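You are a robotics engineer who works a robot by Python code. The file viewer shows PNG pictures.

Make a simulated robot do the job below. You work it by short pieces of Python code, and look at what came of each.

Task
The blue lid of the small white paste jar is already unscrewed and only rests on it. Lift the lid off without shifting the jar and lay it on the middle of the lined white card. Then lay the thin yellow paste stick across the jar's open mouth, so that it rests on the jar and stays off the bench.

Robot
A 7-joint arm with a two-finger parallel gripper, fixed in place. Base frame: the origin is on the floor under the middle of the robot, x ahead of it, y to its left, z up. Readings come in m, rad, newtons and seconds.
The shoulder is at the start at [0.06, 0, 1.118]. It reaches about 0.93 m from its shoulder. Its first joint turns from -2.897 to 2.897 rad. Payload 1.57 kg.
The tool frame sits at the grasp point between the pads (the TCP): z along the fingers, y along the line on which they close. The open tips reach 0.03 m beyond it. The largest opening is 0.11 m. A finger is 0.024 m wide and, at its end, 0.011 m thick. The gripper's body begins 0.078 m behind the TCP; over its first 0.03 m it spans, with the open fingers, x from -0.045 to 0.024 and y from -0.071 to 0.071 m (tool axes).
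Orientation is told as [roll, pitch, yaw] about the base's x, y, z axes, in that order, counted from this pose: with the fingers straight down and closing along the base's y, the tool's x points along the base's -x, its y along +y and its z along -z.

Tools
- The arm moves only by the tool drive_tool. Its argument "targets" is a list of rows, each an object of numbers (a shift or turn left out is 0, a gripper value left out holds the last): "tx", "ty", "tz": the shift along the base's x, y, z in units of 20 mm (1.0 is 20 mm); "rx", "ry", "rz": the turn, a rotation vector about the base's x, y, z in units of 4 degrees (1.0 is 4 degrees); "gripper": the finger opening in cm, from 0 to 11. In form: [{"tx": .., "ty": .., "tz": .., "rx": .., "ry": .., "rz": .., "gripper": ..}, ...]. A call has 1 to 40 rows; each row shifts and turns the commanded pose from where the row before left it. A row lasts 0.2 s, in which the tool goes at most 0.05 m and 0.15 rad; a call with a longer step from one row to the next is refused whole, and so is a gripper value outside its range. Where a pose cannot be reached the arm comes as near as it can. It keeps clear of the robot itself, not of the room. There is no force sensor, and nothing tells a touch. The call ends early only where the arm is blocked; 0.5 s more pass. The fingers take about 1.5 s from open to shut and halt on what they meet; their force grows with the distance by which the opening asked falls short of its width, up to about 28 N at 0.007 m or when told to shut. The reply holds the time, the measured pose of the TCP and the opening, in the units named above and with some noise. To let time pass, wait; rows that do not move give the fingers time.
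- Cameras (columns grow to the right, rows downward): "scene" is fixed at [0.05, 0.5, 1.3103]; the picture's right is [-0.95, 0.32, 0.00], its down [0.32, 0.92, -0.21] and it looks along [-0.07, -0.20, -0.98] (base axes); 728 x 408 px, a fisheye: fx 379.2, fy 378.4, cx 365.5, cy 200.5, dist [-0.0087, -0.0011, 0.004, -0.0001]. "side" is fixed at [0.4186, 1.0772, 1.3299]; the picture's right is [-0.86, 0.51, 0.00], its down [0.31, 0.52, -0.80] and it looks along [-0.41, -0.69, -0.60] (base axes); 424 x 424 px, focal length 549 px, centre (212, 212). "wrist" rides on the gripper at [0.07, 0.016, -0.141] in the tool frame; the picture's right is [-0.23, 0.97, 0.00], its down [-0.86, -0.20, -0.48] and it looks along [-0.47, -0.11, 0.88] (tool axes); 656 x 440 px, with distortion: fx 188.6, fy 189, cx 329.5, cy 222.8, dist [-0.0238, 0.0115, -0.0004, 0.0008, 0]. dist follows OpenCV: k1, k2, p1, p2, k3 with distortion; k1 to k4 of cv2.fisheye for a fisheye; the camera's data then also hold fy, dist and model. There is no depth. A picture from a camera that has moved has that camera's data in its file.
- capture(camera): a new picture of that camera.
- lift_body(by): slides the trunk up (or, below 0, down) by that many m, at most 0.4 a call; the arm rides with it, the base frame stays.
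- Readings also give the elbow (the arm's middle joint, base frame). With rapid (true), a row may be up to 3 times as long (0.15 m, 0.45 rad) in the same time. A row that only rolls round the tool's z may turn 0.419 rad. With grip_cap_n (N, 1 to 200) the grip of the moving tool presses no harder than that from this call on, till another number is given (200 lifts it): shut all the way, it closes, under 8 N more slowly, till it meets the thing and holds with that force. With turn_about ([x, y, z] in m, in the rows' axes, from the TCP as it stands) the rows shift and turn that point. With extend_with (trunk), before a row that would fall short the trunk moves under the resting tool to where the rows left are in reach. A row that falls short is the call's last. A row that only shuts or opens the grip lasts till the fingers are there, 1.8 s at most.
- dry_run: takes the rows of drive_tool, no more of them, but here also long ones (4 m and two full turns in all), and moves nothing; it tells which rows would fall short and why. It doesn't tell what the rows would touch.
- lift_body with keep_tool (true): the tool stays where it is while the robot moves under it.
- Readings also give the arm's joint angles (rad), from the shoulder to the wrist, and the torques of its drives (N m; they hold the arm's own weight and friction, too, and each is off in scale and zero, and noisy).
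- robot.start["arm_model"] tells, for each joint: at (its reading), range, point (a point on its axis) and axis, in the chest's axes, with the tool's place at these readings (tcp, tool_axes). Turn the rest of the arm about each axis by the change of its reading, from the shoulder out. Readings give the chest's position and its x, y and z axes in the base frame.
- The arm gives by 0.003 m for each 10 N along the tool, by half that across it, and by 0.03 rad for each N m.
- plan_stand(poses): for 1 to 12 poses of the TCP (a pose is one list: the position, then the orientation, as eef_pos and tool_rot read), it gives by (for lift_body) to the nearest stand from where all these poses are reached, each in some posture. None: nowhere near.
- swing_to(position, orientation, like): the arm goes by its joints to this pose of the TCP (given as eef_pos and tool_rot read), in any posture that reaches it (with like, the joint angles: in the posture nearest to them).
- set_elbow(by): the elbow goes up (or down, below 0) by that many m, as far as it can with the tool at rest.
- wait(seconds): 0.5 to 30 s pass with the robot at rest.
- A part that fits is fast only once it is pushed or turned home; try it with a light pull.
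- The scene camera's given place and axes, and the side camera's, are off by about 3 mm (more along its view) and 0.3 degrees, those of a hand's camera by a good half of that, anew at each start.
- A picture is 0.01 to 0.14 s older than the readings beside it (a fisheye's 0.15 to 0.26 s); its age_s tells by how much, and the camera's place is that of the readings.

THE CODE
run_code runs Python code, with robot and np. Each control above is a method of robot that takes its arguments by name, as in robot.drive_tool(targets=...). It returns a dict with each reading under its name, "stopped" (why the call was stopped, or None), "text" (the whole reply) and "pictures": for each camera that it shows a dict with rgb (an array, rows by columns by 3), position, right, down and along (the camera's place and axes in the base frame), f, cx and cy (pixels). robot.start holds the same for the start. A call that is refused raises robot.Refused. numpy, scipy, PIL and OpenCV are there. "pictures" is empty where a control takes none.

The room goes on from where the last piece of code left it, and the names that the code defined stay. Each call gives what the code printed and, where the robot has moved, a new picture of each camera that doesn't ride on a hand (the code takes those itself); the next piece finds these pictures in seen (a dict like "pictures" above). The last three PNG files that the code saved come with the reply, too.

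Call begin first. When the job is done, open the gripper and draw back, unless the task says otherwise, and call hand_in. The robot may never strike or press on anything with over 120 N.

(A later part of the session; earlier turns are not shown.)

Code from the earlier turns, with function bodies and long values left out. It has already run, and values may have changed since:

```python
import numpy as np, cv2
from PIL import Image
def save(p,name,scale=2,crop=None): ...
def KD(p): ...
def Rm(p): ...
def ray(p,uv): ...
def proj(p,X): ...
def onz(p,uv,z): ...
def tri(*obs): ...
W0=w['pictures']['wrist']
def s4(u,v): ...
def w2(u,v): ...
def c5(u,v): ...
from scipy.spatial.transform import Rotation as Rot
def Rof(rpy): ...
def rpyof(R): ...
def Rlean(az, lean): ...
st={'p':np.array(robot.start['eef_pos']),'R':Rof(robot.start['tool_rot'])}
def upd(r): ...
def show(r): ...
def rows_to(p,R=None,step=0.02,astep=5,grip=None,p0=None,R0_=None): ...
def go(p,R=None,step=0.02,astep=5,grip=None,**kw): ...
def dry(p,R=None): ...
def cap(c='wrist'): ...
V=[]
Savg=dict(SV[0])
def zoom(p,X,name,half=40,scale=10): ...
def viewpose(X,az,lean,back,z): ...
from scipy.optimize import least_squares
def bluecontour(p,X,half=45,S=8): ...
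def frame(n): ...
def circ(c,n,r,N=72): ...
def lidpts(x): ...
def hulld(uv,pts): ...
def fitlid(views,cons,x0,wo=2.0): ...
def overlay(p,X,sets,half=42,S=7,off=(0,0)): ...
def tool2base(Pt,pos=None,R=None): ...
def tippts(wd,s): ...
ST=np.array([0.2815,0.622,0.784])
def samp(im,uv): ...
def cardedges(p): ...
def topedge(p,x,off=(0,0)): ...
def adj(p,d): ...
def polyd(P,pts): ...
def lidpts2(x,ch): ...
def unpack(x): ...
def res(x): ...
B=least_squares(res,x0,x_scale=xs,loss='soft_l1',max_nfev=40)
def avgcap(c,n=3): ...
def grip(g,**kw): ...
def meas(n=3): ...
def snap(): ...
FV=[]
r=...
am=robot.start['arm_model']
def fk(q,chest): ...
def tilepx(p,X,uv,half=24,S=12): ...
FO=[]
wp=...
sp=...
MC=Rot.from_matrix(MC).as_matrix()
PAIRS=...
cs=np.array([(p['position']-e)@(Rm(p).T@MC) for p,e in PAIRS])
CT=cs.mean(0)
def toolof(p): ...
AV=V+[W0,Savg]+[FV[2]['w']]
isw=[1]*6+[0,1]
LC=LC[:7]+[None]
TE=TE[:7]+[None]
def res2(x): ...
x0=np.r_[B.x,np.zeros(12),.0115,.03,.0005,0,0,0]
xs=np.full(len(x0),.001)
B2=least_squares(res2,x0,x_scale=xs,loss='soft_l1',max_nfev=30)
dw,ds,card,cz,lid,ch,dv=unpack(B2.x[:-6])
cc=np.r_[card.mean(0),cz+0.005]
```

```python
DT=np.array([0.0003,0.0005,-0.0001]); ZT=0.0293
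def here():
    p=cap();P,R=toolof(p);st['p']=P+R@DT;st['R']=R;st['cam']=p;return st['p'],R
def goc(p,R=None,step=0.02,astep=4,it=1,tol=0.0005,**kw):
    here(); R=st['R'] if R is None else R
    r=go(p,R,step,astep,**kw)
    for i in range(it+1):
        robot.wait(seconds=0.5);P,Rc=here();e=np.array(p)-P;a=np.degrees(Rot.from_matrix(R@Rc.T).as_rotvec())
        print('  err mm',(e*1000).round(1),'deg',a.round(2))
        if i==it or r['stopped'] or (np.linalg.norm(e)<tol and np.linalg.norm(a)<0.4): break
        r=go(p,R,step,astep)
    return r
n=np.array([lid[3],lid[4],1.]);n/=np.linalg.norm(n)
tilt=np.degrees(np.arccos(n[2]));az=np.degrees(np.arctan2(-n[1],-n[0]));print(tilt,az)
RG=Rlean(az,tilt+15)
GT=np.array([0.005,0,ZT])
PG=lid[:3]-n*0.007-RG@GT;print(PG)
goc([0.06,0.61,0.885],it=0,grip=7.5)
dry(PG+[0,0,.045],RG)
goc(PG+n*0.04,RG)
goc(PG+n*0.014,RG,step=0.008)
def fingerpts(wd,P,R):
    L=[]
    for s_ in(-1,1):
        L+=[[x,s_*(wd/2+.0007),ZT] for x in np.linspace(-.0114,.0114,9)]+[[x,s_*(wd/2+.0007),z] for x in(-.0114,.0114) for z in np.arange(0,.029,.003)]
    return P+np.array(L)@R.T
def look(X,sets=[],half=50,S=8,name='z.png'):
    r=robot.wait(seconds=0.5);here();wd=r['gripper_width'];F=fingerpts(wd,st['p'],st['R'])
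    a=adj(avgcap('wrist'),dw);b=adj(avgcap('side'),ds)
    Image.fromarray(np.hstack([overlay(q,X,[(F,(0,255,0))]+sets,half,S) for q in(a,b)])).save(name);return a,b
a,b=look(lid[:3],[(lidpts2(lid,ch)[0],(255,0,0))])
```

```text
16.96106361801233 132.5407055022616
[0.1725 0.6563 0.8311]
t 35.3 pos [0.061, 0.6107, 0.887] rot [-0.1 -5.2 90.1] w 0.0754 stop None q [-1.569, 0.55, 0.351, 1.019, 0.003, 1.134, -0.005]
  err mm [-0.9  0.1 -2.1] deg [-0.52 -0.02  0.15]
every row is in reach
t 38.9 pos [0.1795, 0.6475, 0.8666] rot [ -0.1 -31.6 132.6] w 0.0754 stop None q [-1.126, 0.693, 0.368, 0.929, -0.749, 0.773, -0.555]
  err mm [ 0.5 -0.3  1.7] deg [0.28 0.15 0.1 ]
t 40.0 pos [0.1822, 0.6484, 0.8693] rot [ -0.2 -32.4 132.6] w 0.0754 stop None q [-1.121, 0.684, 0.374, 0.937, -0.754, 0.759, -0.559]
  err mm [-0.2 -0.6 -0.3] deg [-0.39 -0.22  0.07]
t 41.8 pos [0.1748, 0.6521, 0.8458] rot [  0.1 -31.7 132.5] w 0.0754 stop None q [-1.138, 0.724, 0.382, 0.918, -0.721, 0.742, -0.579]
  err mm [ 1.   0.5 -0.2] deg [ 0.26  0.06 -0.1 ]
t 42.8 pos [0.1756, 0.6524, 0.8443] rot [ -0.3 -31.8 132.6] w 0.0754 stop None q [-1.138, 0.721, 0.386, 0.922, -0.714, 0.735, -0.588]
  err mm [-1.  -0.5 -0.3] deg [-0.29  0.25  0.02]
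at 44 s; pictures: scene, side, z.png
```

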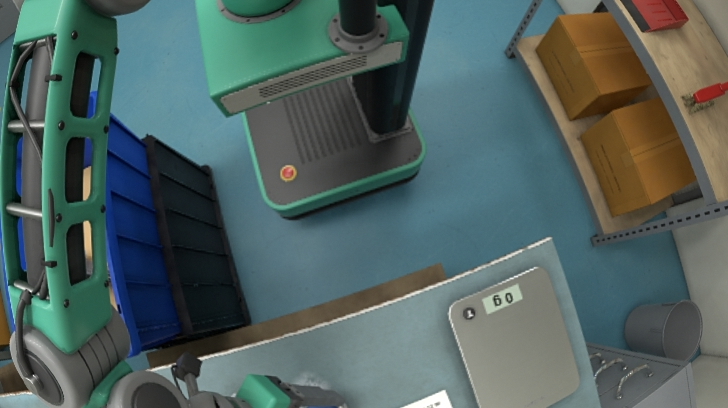

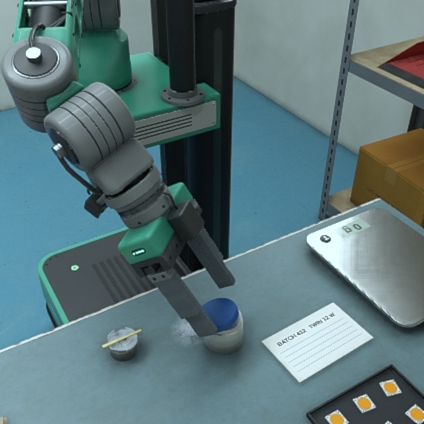

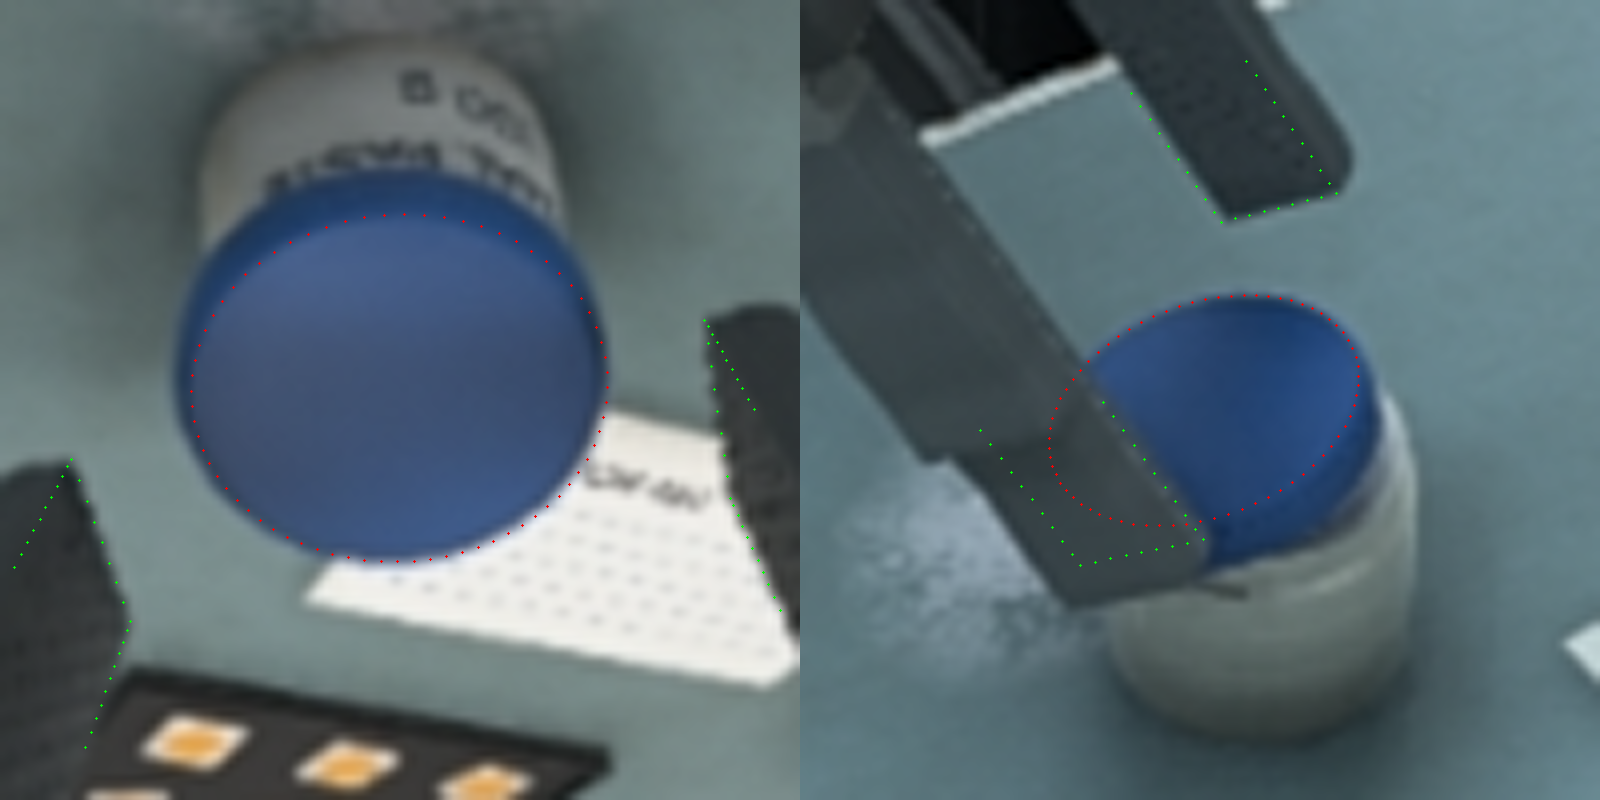

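```python
def lid_in(a,l0,free=3,wd=0.001):
    c=bluecontour(a,l0[:3],half=48)
    def rs(d):
        l=l0.copy();l[:free]+=d
        return np.r_[hulld(proj(a,lidpts2(l,ch)[1]),c[::2])/0.5,d[:3]/wd*3]
    s=least_squares(rs,np.zeros(free),x_scale=.001,loss='soft_l1');l=l0.copy();l[:free]+=s.x;return l
def rel(dp,rv=(0,0,0),step=0.004,astep=3,**kw):
    dp=np.array(dp,float);rv=np.array(rv,float);k=int(max(1,np.ceil(np.linalg.norm(dp)/step),np.ceil(np.linalg.norm(rv)/astep)))
    row=dict(zip(['tx','ty','tz','rx','ry','rz'],map(float,np.r_[dp/.02/k,rv/4/k])))
    r=robot.drive_tool(targets=[dict(row) for _ in range(k)],**kw);show(r);return r
JAR0=(a,b)
l=lid_in(a,lid);g=(l[:3]-n*.007-st['p'])@st['R'];print(l[:3]-lid[:3],'grasp pt in tool',g,'want',GT)
d=st['R']@(g-GT);print(d)
rel(d)
a,b=look(lid[:3],[(lidpts2(lid,ch)[0],(255,0,0))])
l=lid_in(a,lid);g=(l[:3]-n*.007-st['p'])@st['R'];print(l[:3]-lid[:3],'grasp pt in tool',g,'want',GT, 'n in tool',n@st['R'])
```

```text
[ 0.      0.0004 -0.001 ] grasp pt in tool [0.0088 0.001  0.0443] want [0.005  0.     0.0293]
[-0.0038  0.0029 -0.0148]
t 45.0 pos [0.1733, 0.6554, 0.8292] rot [ -0.5 -32.1 132.8] w 0.0754 stop None q [-1.147, 0.738, 0.396, 0.916, -0.696, 0.714, -0.606]
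[-0.0013  0.0015 -0.0003] grasp pt in tool [ 0.0037 -0.0002  0.0303] want [0.005  0.     0.0293] n in tool [-0.2585 -0.0038 -0.966 ]
at 45 s; pictures: scene, side, z.png
```

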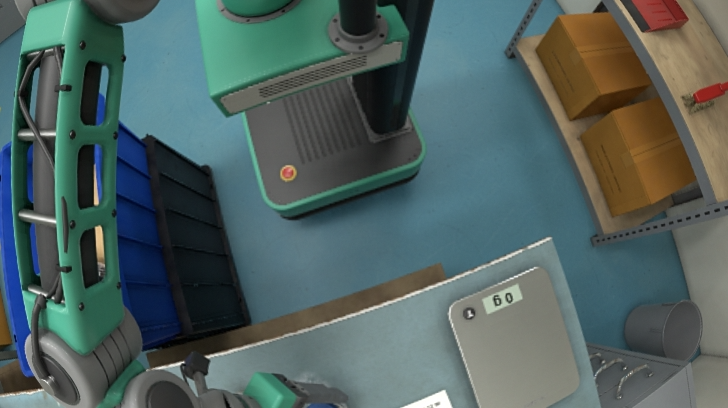

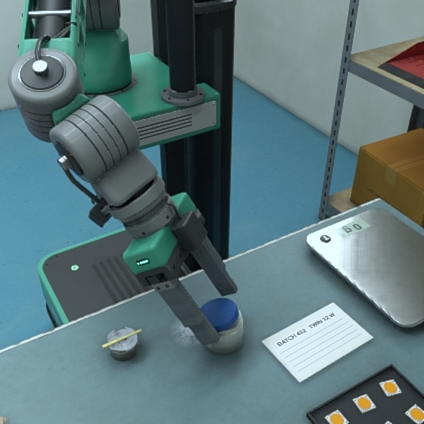

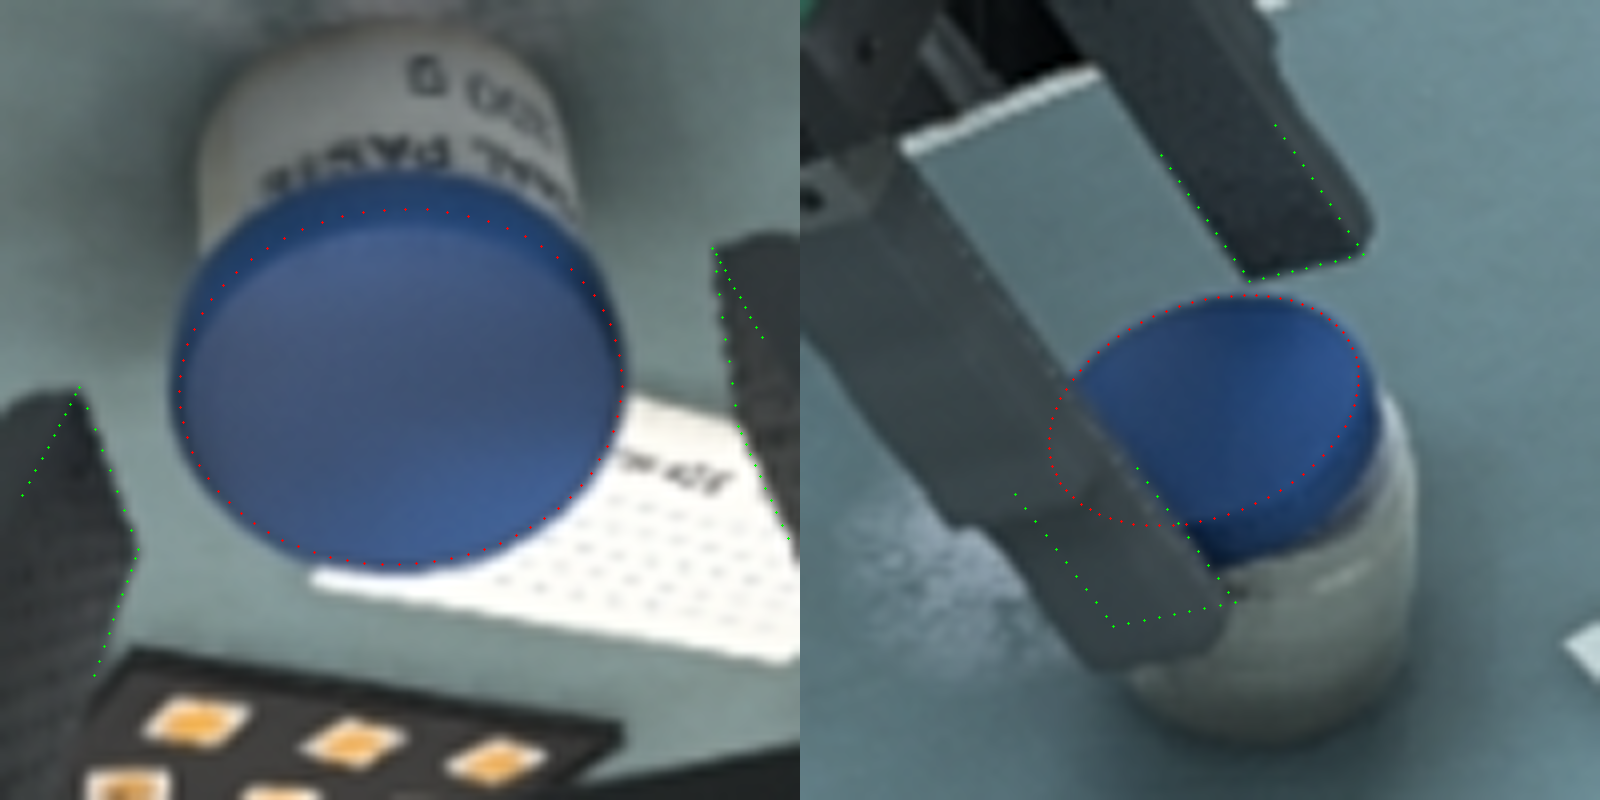

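```python
grip(5.9)
a,b=look(lid[:3],[(lidpts2(lid,ch)[0],(255,0,0))],name='y.png')
l=lid_in(a,lid);g=(l[:3]-n*.007-st['p'])@st['R'];print(l[:3]-lid[:3],'grasp pt in tool',g)
if abs(g[1])<0.0008:
    grip(0,grip_cap_n=7)
    a,b=look(lid[:3],[(lidpts2(lid,ch)[0],(255,0,0))])
    print(robot.wait(seconds=0.5)['gripper_width'])
```

```text
t 46.8 pos [0.1735, 0.6555, 0.8292] rot [ -0.3 -32.  132.9] w 0.0592 stop None q [-1.147, 0.74, 0.396, 0.916, -0.696, 0.714, -0.606]
[-0.0015  0.0018 -0.0008] grasp pt in tool [ 0.0036 -0.      0.0306]
t 49.1 pos [0.1735, 0.6558, 0.829] rot [ -0.3 -32.  132.9] w 0.053 stop None q [-1.147, 0.742, 0.394, 0.915, -0.696, 0.714, -0.604]
0.053
at 50 s; pictures: scene, side, y.png, z.png
```

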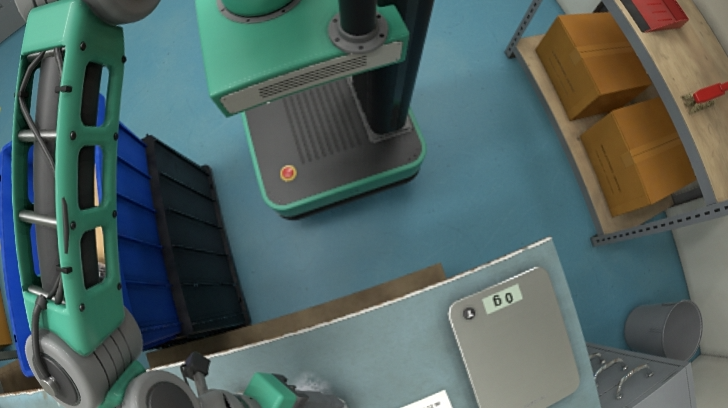

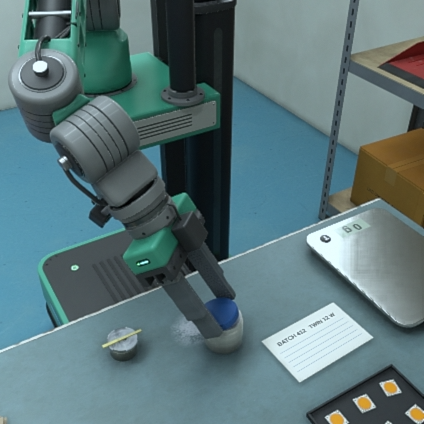

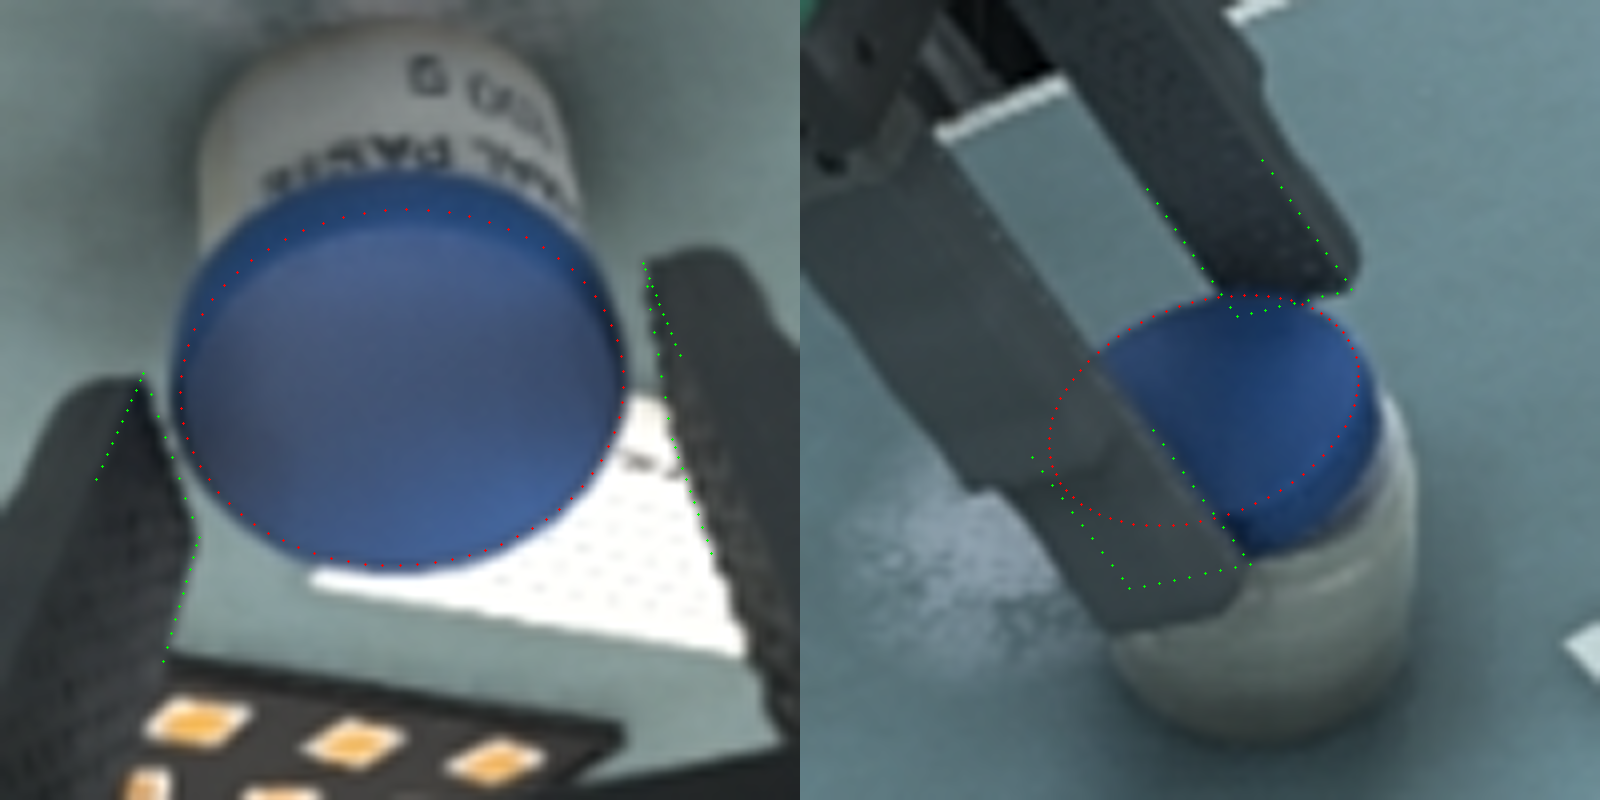

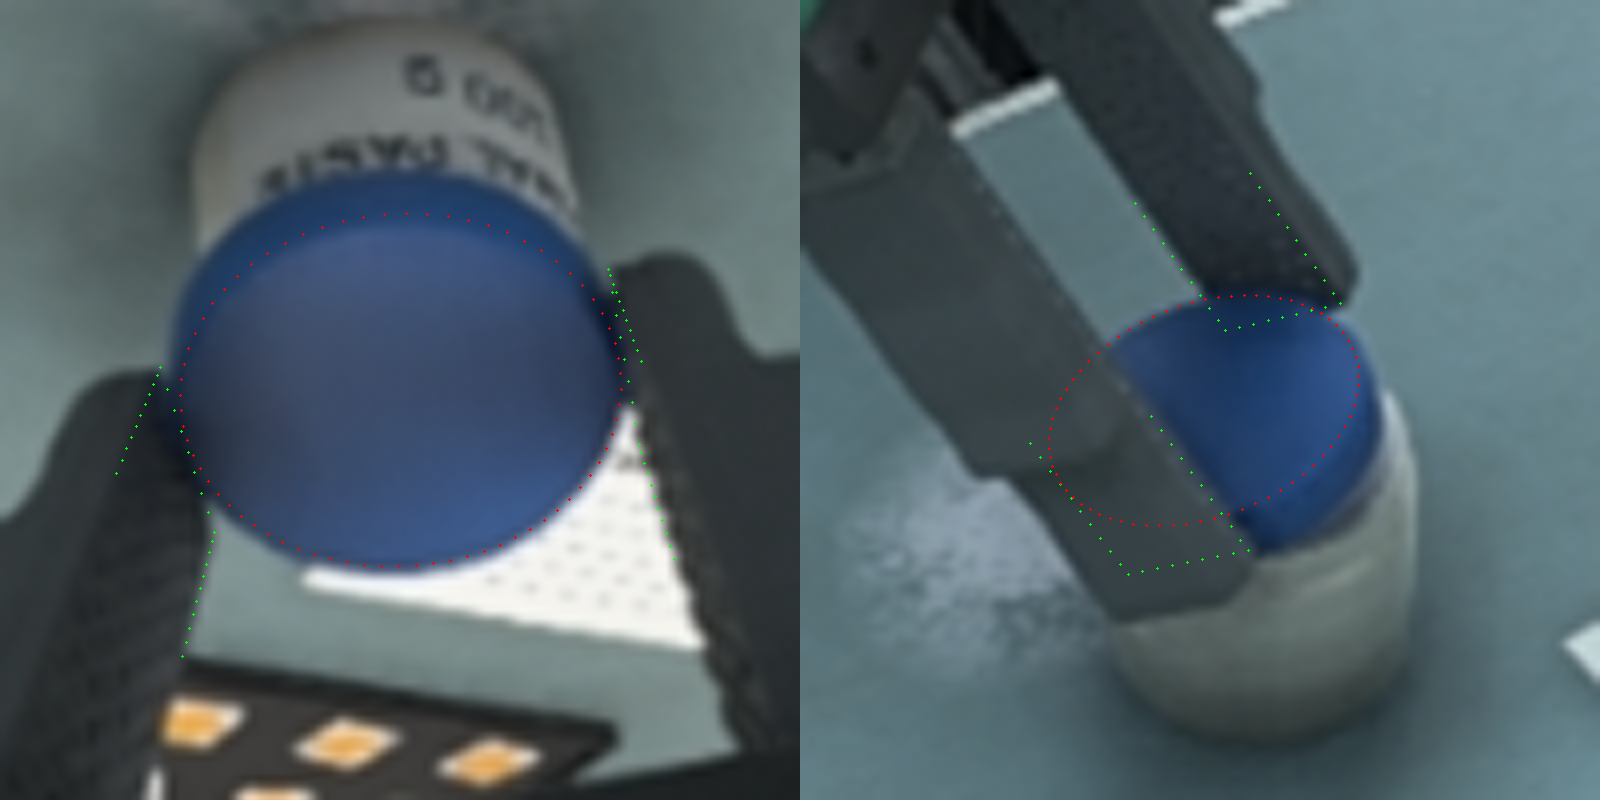

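```python
here();l=lid_in(a,lid)
LT=(l[:3]-st['p'])@st['R'];NT=n@st['R'];print(LT,NT)
u=(n+[0,0,1]);u/=np.linalg.norm(u)
rel(u*0.008,step=0.0015,grip_cap_n=10)
rel(u*0.027,step=0.004)
def heldlid():
    c=st['p']+st['R']@LT;nn=st['R']@NT;return np.r_[c,nn[0]/nn[2],nn[1]/nn[2],lid[5:]]
robot.wait(seconds=0.5);here()
a,b=look(lid[:3]+[0,0,.01],[(lidpts2(heldlid(),ch)[0],(255,0,0)),(lidpts2(heldlid(),ch)[1][144:],(255,255,0))],half=55,S=8)
```

```text
[0.0017 0.0007 0.0234] [-0.261  -0.0043 -0.9653]
t 51.7 pos [0.1738, 0.6537, 0.8374] rot [ -0.3 -32.  132.9] w 0.053 stop None q [-1.143, 0.726, 0.393, 0.922, -0.703, 0.723, -0.597]
t 53.5 pos [0.1762, 0.6498, 0.8644] rot [ -0.3 -32.  132.9] w 0.053 stop None q [-1.134, 0.689, 0.374, 0.934, -0.735, 0.757, -0.564]
at 55 s; pictures: scene, side, z.png
```

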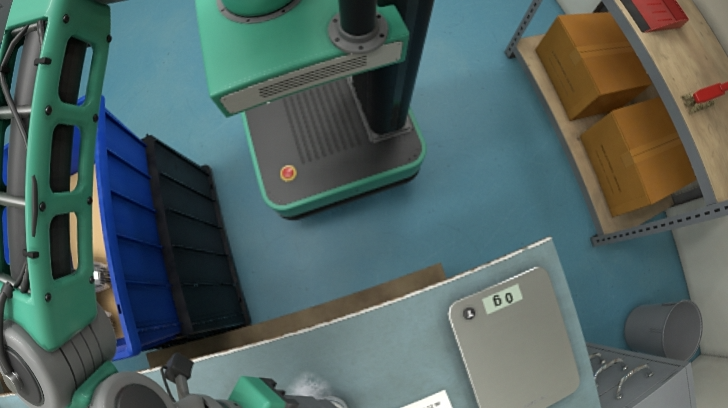

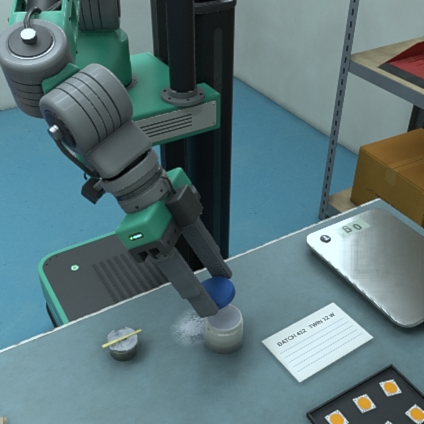

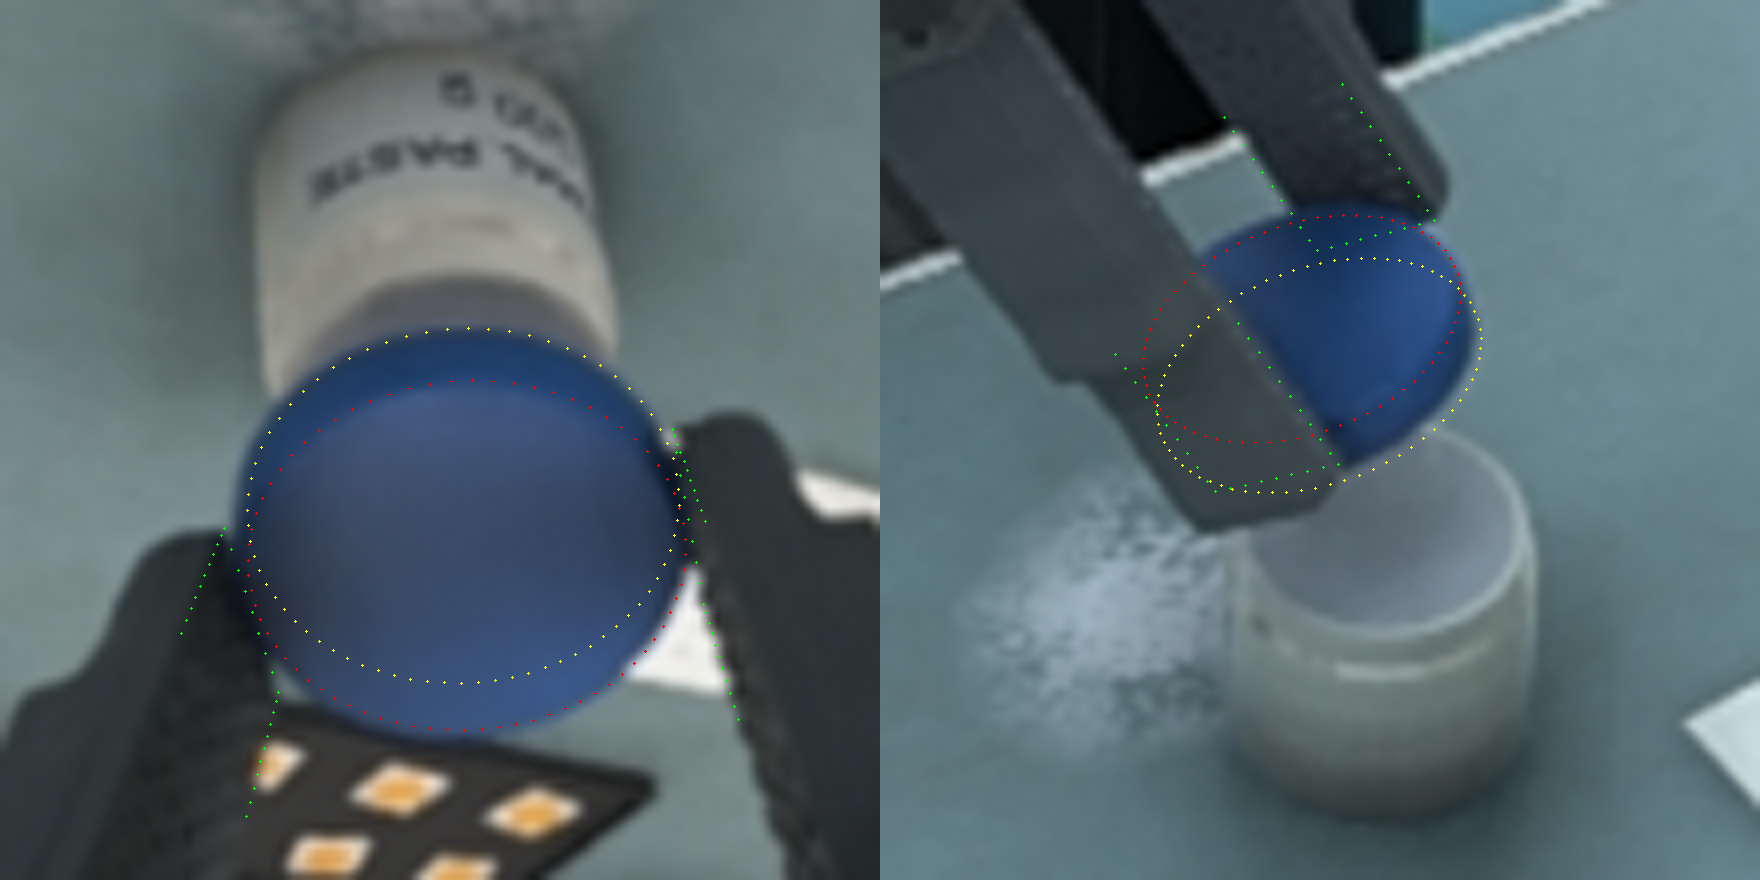

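```python
RP=Rlean(90,15.1);print(RP@NT)
LT=np.array([0.0018,0.0,0.0230])
top=np.r_[card.mean(0),cz+lid[6]];PP=top-RP@LT;print(PP)
here();dry([0.06,0.70,0.86],RP)
goc([0.06,0.70,0.86],RP,step=0.012,astep=3,it=0)
goc(PP+[0,0,0.012],RP,step=0.008,it=0)
CP=np.array([np.r_[card[i]+(card[(i+1)%4]-card[i])*t,cz] for i in range(4) for t in np.linspace(0,1,20)])
here()
a,b=look(top,[(lidpts2(heldlid(),ch)[0],(255,0,0)),(lidpts2(heldlid(),ch)[1][144:],(255,255,0)),(CP,(255,0,255))],half=65,S=7)
print(heldlid())
```

```text
[0.0043 0.0005 1.    ]
[0.053  0.7308 0.7945]
every row is in reach
t 58.2 pos [0.0608, 0.7008, 0.8577] rot [ -0.2 -15.2  90.2] w 0.053 stop None q [-1.573, 0.827, 0.262, 0.773, 0.007, 1.016, -0.007]
  err mm [-0.2 -0.6  1.4] deg [-0.19  0.08 -0.18]
t 60.8 pos [0.0535, 0.7308, 0.8073] rot [  0.2 -15.1  90.1] w 0.053 stop None q [-1.578, 1.103, 0.162, 0.564, -0.005, 1.049, 0.009]
  err mm [-0.2  0.3 -1.4] deg [-0.01 -0.3  -0.2 ]
[0.0531 0.7348 0.7853 0.0095 0.0003 0.0263 0.0098]
at 62 s; pictures: scene, side, z.png
```

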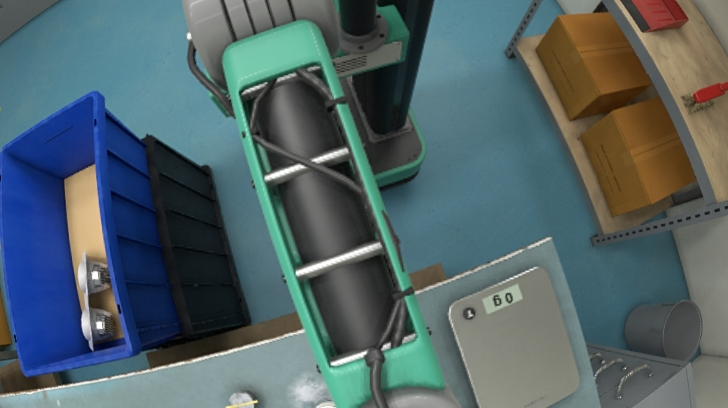

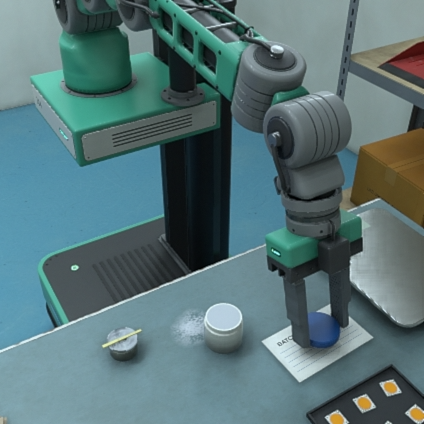

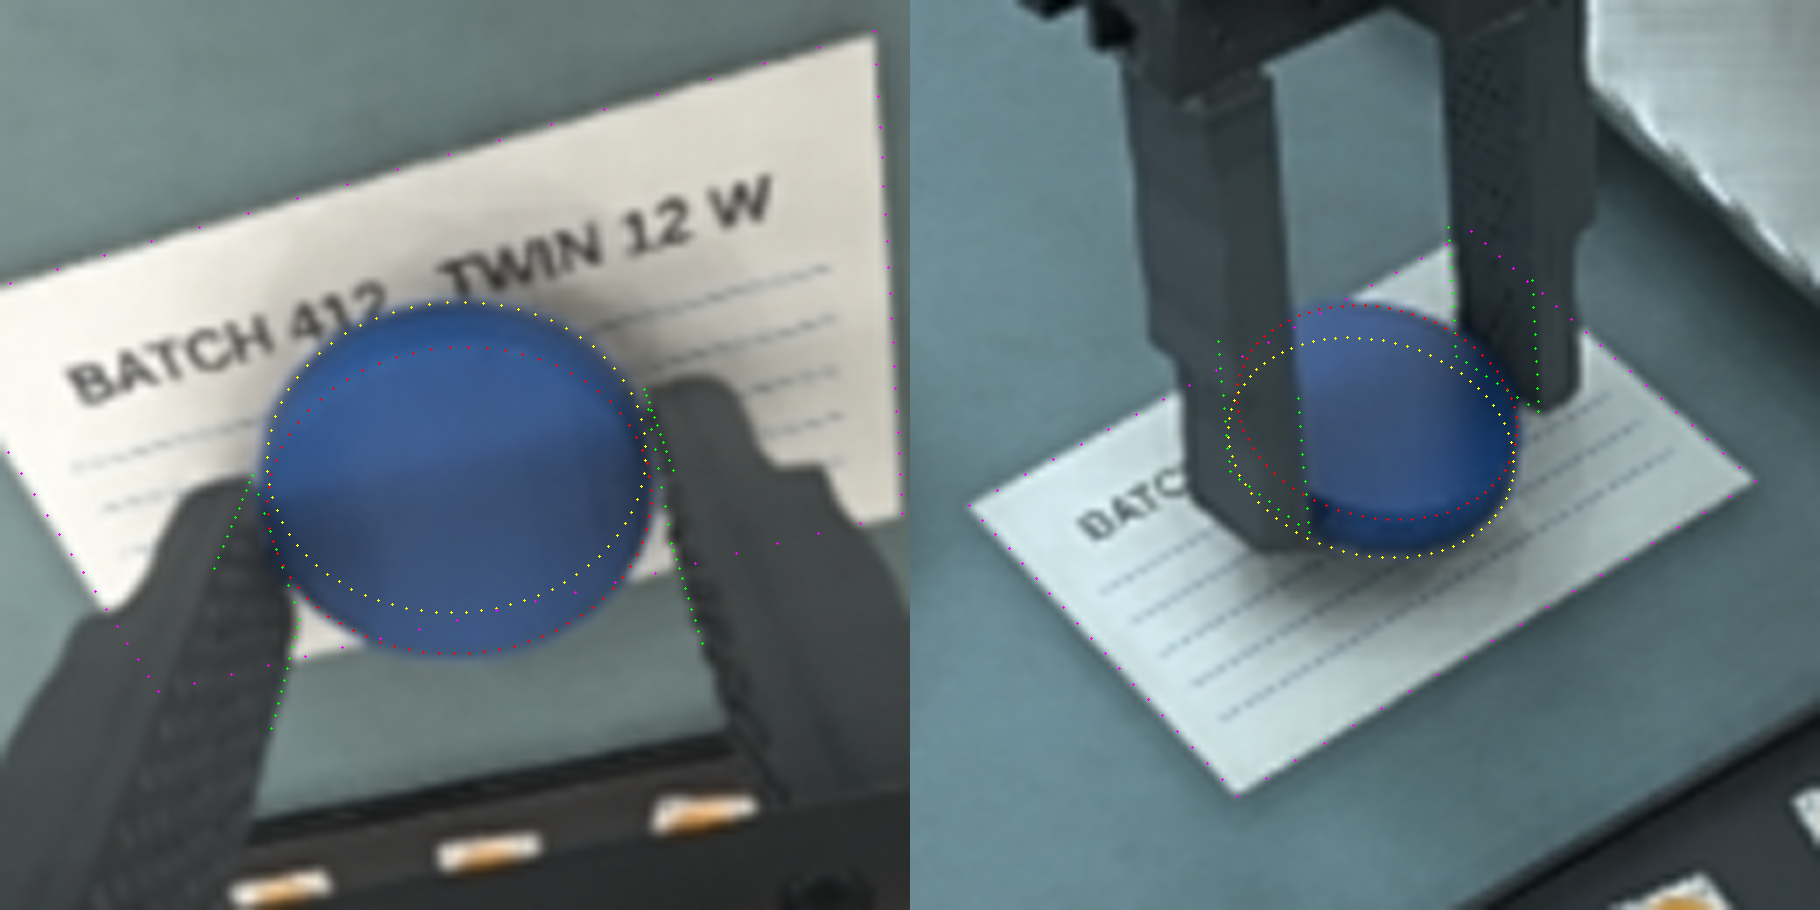

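```python
r=rel([0,0,-0.010],step=0.003);print(r['joint torques'])
for i in range(2):
    r=rel([0,0,-0.0017],step=0.001);r=robot.wait(seconds=0.5);here();print(r['joint torques'],heldlid()[:3])
a,b=look(top,[(lidpts2(heldlid(),ch)[0],(255,0,0)),(lidpts2(heldlid(),ch)[1][144:],(255,255,0)),(CP,(255,0,255))],half=45,S=10)
```

```text
t 63.0 pos [0.0549, 0.7311, 0.7974] rot [  0.3 -15.2  90.1] w 0.053 stop None q [-1.576, 1.115, 0.166, 0.56, -0.007, 1.035, 0.009]
[0.13, -33.98, -14.15, -5.85, -0.05, -0.29, 0.05]
t 63.7 pos [0.0542, 0.7321, 0.7967] rot [  0.2 -15.2  90.1] w 0.053 stop None q [-1.578, 1.114, 0.169, 0.564, -0.007, 1.03, 0.009]
[-0.29, -33.78, -14.22, -6.35, 0.02, -0.26, 0.09] [0.0527 0.7347 0.774 ]
t 64.7 pos [0.0531, 0.7299, 0.7943] rot [  0.2 -15.2  90.2] w 0.053 stop None q [-1.578, 1.108, 0.175, 0.569, -0.007, 1.025, 0.009]
[-0.09, -33.59, -13.99, -5.83, 0.05, -0.27, 0.02] [0.0534 0.7343 0.7732]
at 66 s; pictures: scene, side, z.png
```

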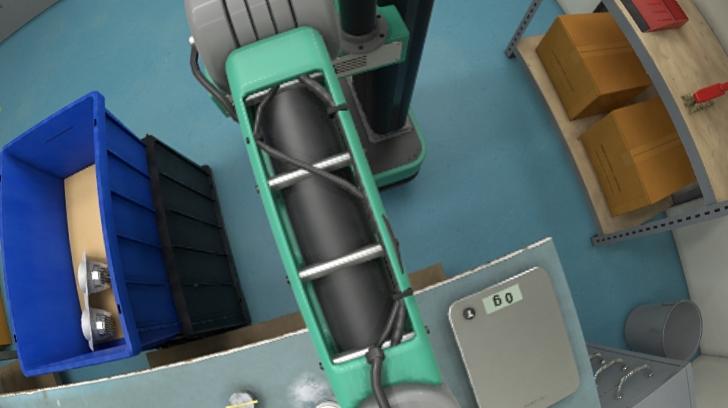

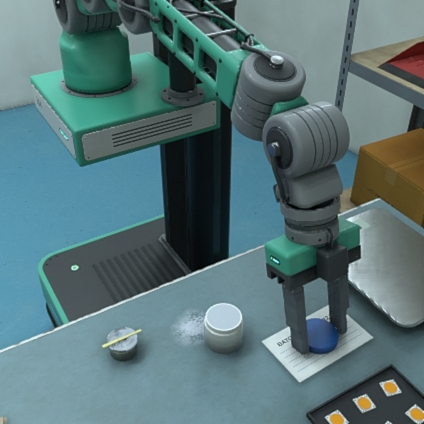

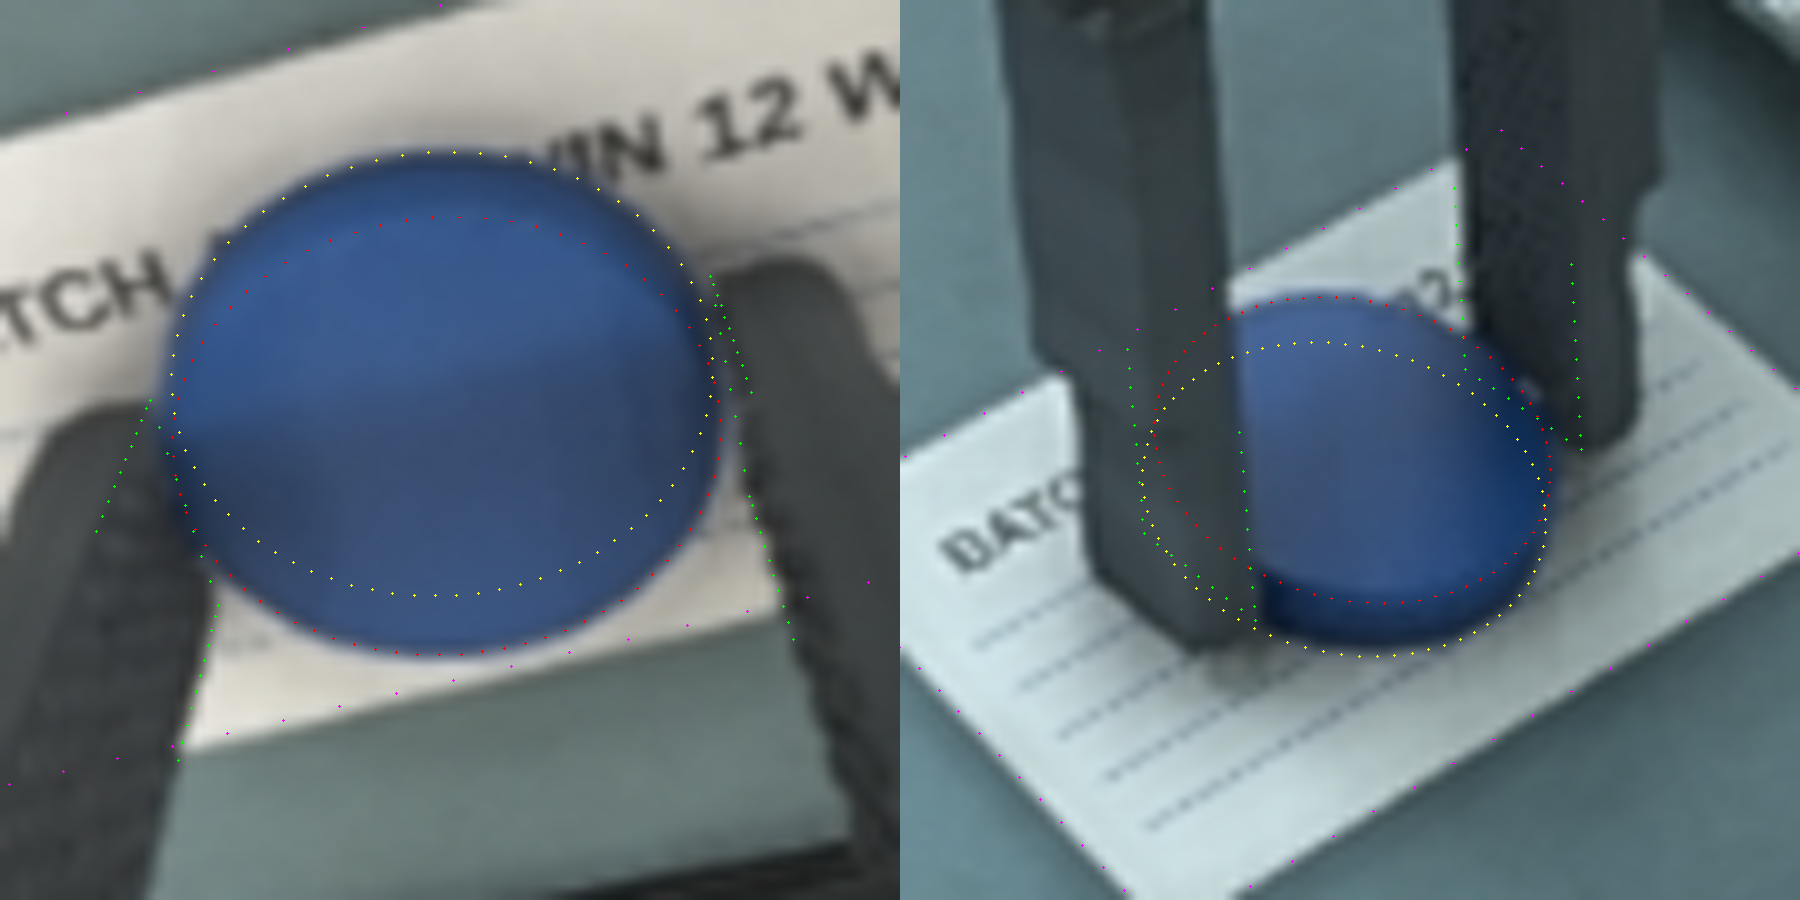

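```python
r=rel([0,0.0003,-0.0014],step=0.0007)
T=[robot.wait(seconds=0.5)['joint torques'] for i in range(3)];here();print(np.mean(T,0),heldlid()[:3])
grip(6.5)
rel([0,-0.004,0.015],step=0.004)
rel([0,-0.03,0.06],step=0.012)
lc=np.r_[top,0,0,lid[5:]]
a,b=look(top,[(lidpts2(lc,ch)[0],(255,0,0)),(lidpts2(lc,ch)[1][144:],(255,255,0)),(CP,(255,0,255))],half=65,S=7)
```

```text
t 66.4 pos [0.0531, 0.7312, 0.794] rot [  0.2 -15.1  90.1] w 0.053 stop None q [-1.578, 1.121, 0.168, 0.559, -0.003, 1.03, 0.009]
[  0.0233 -31.1767 -12.4667  -5.3533   0.04    -0.11     0.0833] [0.0542 0.7362 0.7729]
t 69.3 pos [0.0528, 0.7313, 0.7938] rot [  0.2 -14.7  90.3] w 0.0648 stop None q [-1.578, 1.141, 0.154, 0.541, -0.003, 1.049, 0.009]
t 70.6 pos [0.0547, 0.7268, 0.8074] rot [  0.3 -14.7  90.2] w 0.0649 stop None q [-1.576, 1.075, 0.176, 0.588, -0.01, 1.044, 0.01]
t 72.3 pos [0.0538, 0.6975, 0.8682] rot [  0.3 -14.7  90.2] w 0.0649 stop None q [-1.578, 0.819, 0.251, 0.775, -0.009, 1.04, 0.012]
at 73 s; pictures: scene, side, z.png
```

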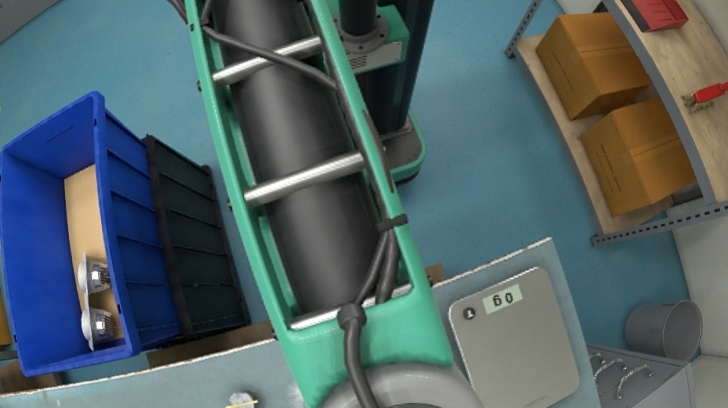

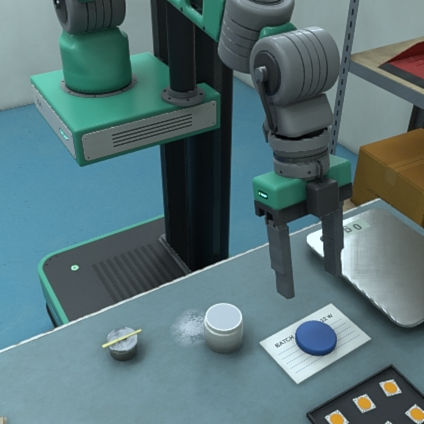

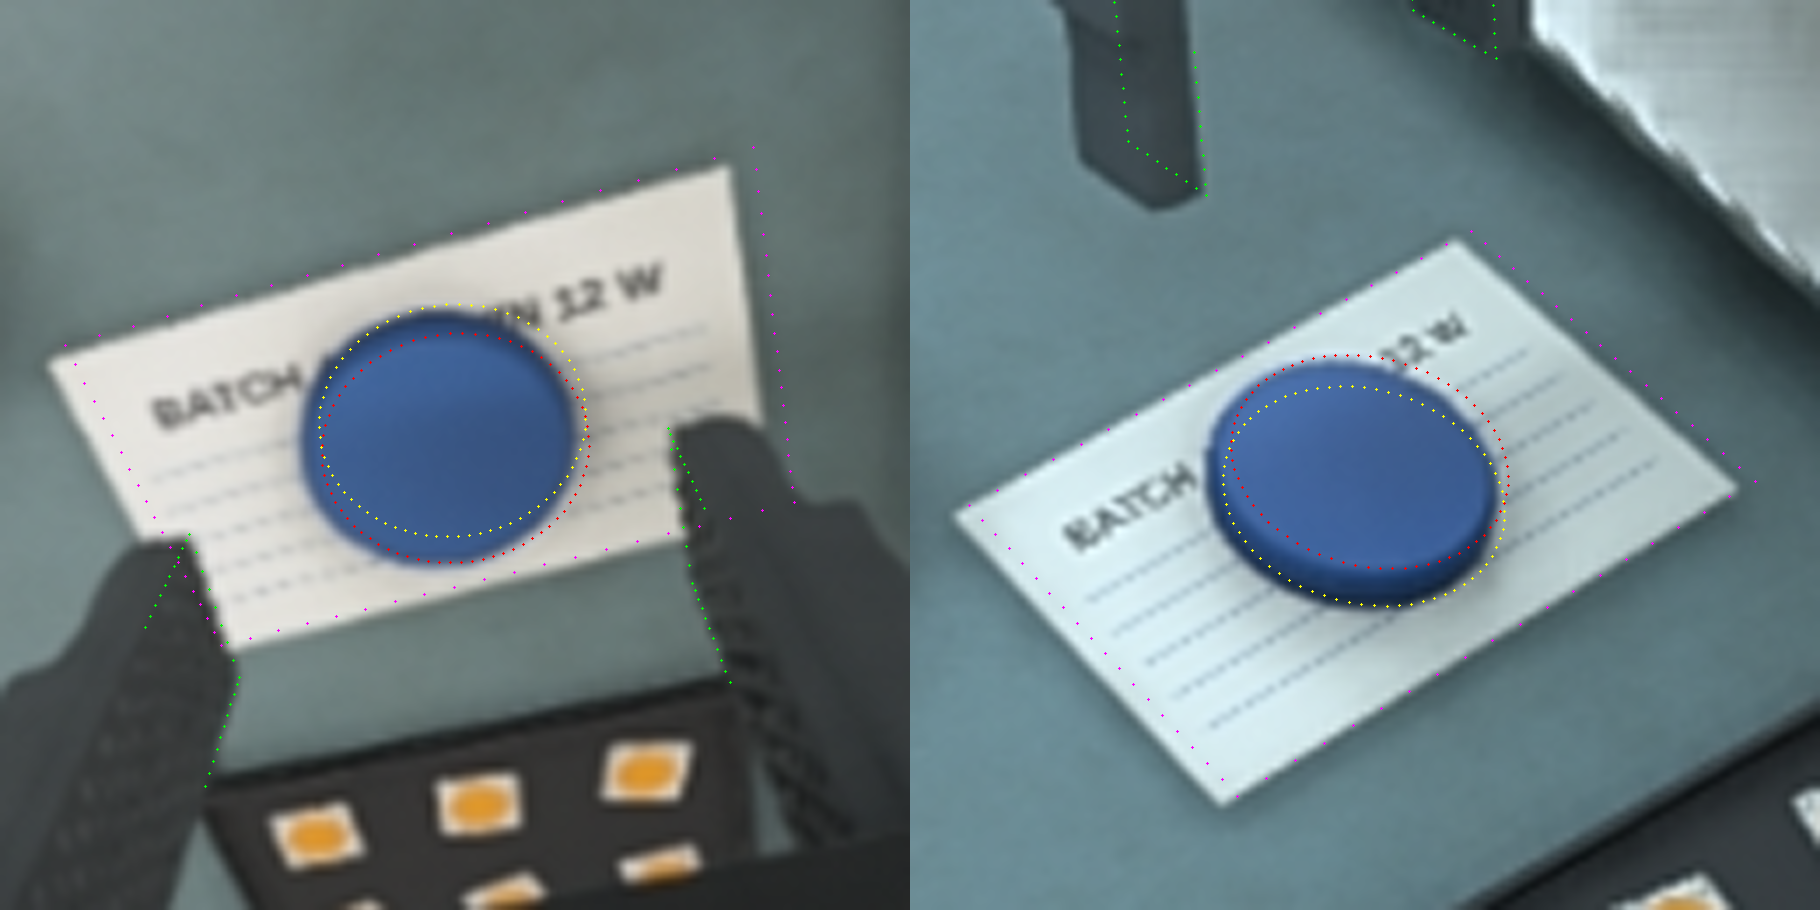

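```python
LIDV=(a,b)
def campose(X,az,lean,dist,z):
    R=Rlean(az,lean);c=np.array([X[0]-dist*np.cos(np.radians(az)),X[1]-dist*np.sin(np.radians(az)),z])
    return c-R@CT,R
goc([0.16,0.66,0.88],Rlean(85,15),it=0,grip=3)
JV=[avgcap('wrist')]
SVW=[];ims=[]
for az_,lean,dist,z in[(88,45,0.07,0.885),(88,58,0.09,0.855)]:
    p,R=campose(ST,az_,lean,dist,z);print(p);here();dry(p,R)
    if not SVW: goc(p+[0,-0.02,0.04],R,it=0)
    goc(p,R,it=0,step=0.012,astep=3)
    SVW.append(avgcap('wrist'));im,c=zoom(adj(SVW[-1],dw),ST,None,70,6);print(c);ims.append(im)
Image.fromarray(np.hstack(ims)).save('z.png')
save(SVW[-1],'w.png',2)
```

```text
t 74.7 pos [0.1623, 0.6579, 0.8803] rot [ -0.1 -15.2  84.7] w 0.041 stop None q [-1.408, 0.627, 0.332, 0.956, -0.03, 0.962, -0.044]
  err mm [-0.9  3.   0.2] deg [-0.21  0.1   0.46]
[0.3022 0.7003 0.8348]
every row is in reach
t 78.0 pos [0.3039, 0.6822, 0.8735] rot [ -0.1 -44.7  88.4] w 0.0317 stop None q [-1.091, 0.524, 0.497, 1.094, -0.325, 0.283, -0.239]
  err mm [-0.8 -0.8  1.6] deg [ 0.08  0.03 -0.37]
t 80.4 pos [0.301, 0.7012, 0.8342] rot [ -0.3 -45.   88.1] w 0.0352 stop None q [-1.115, 0.639, 0.492, 1.018, -0.298, 0.239, -0.234]
  err mm [ 1.3 -0.1 -1.3] deg [-0.19  0.13  0.03]
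(np.int64(248), np.int64(1), np.int64(388), np.int64(141))
[0.3018 0.6878 0.8396]
every row is in reach
t 82.3 pos [0.3027, 0.6869, 0.839] rot [ -0.6 -57.6  88.4] w 0.0302 stop None q [-1.063, 0.536, 0.613, 1.148, -0.391, -0.101, -0.311]
  err mm [-0.3  2.2 -0.3] deg [0.28 0.22 0.25]
(np.int64(255), np.int64(24), np.int64(395), np.int64(164))
at 83 s; pictures: scene, side, z.png, w.png
```

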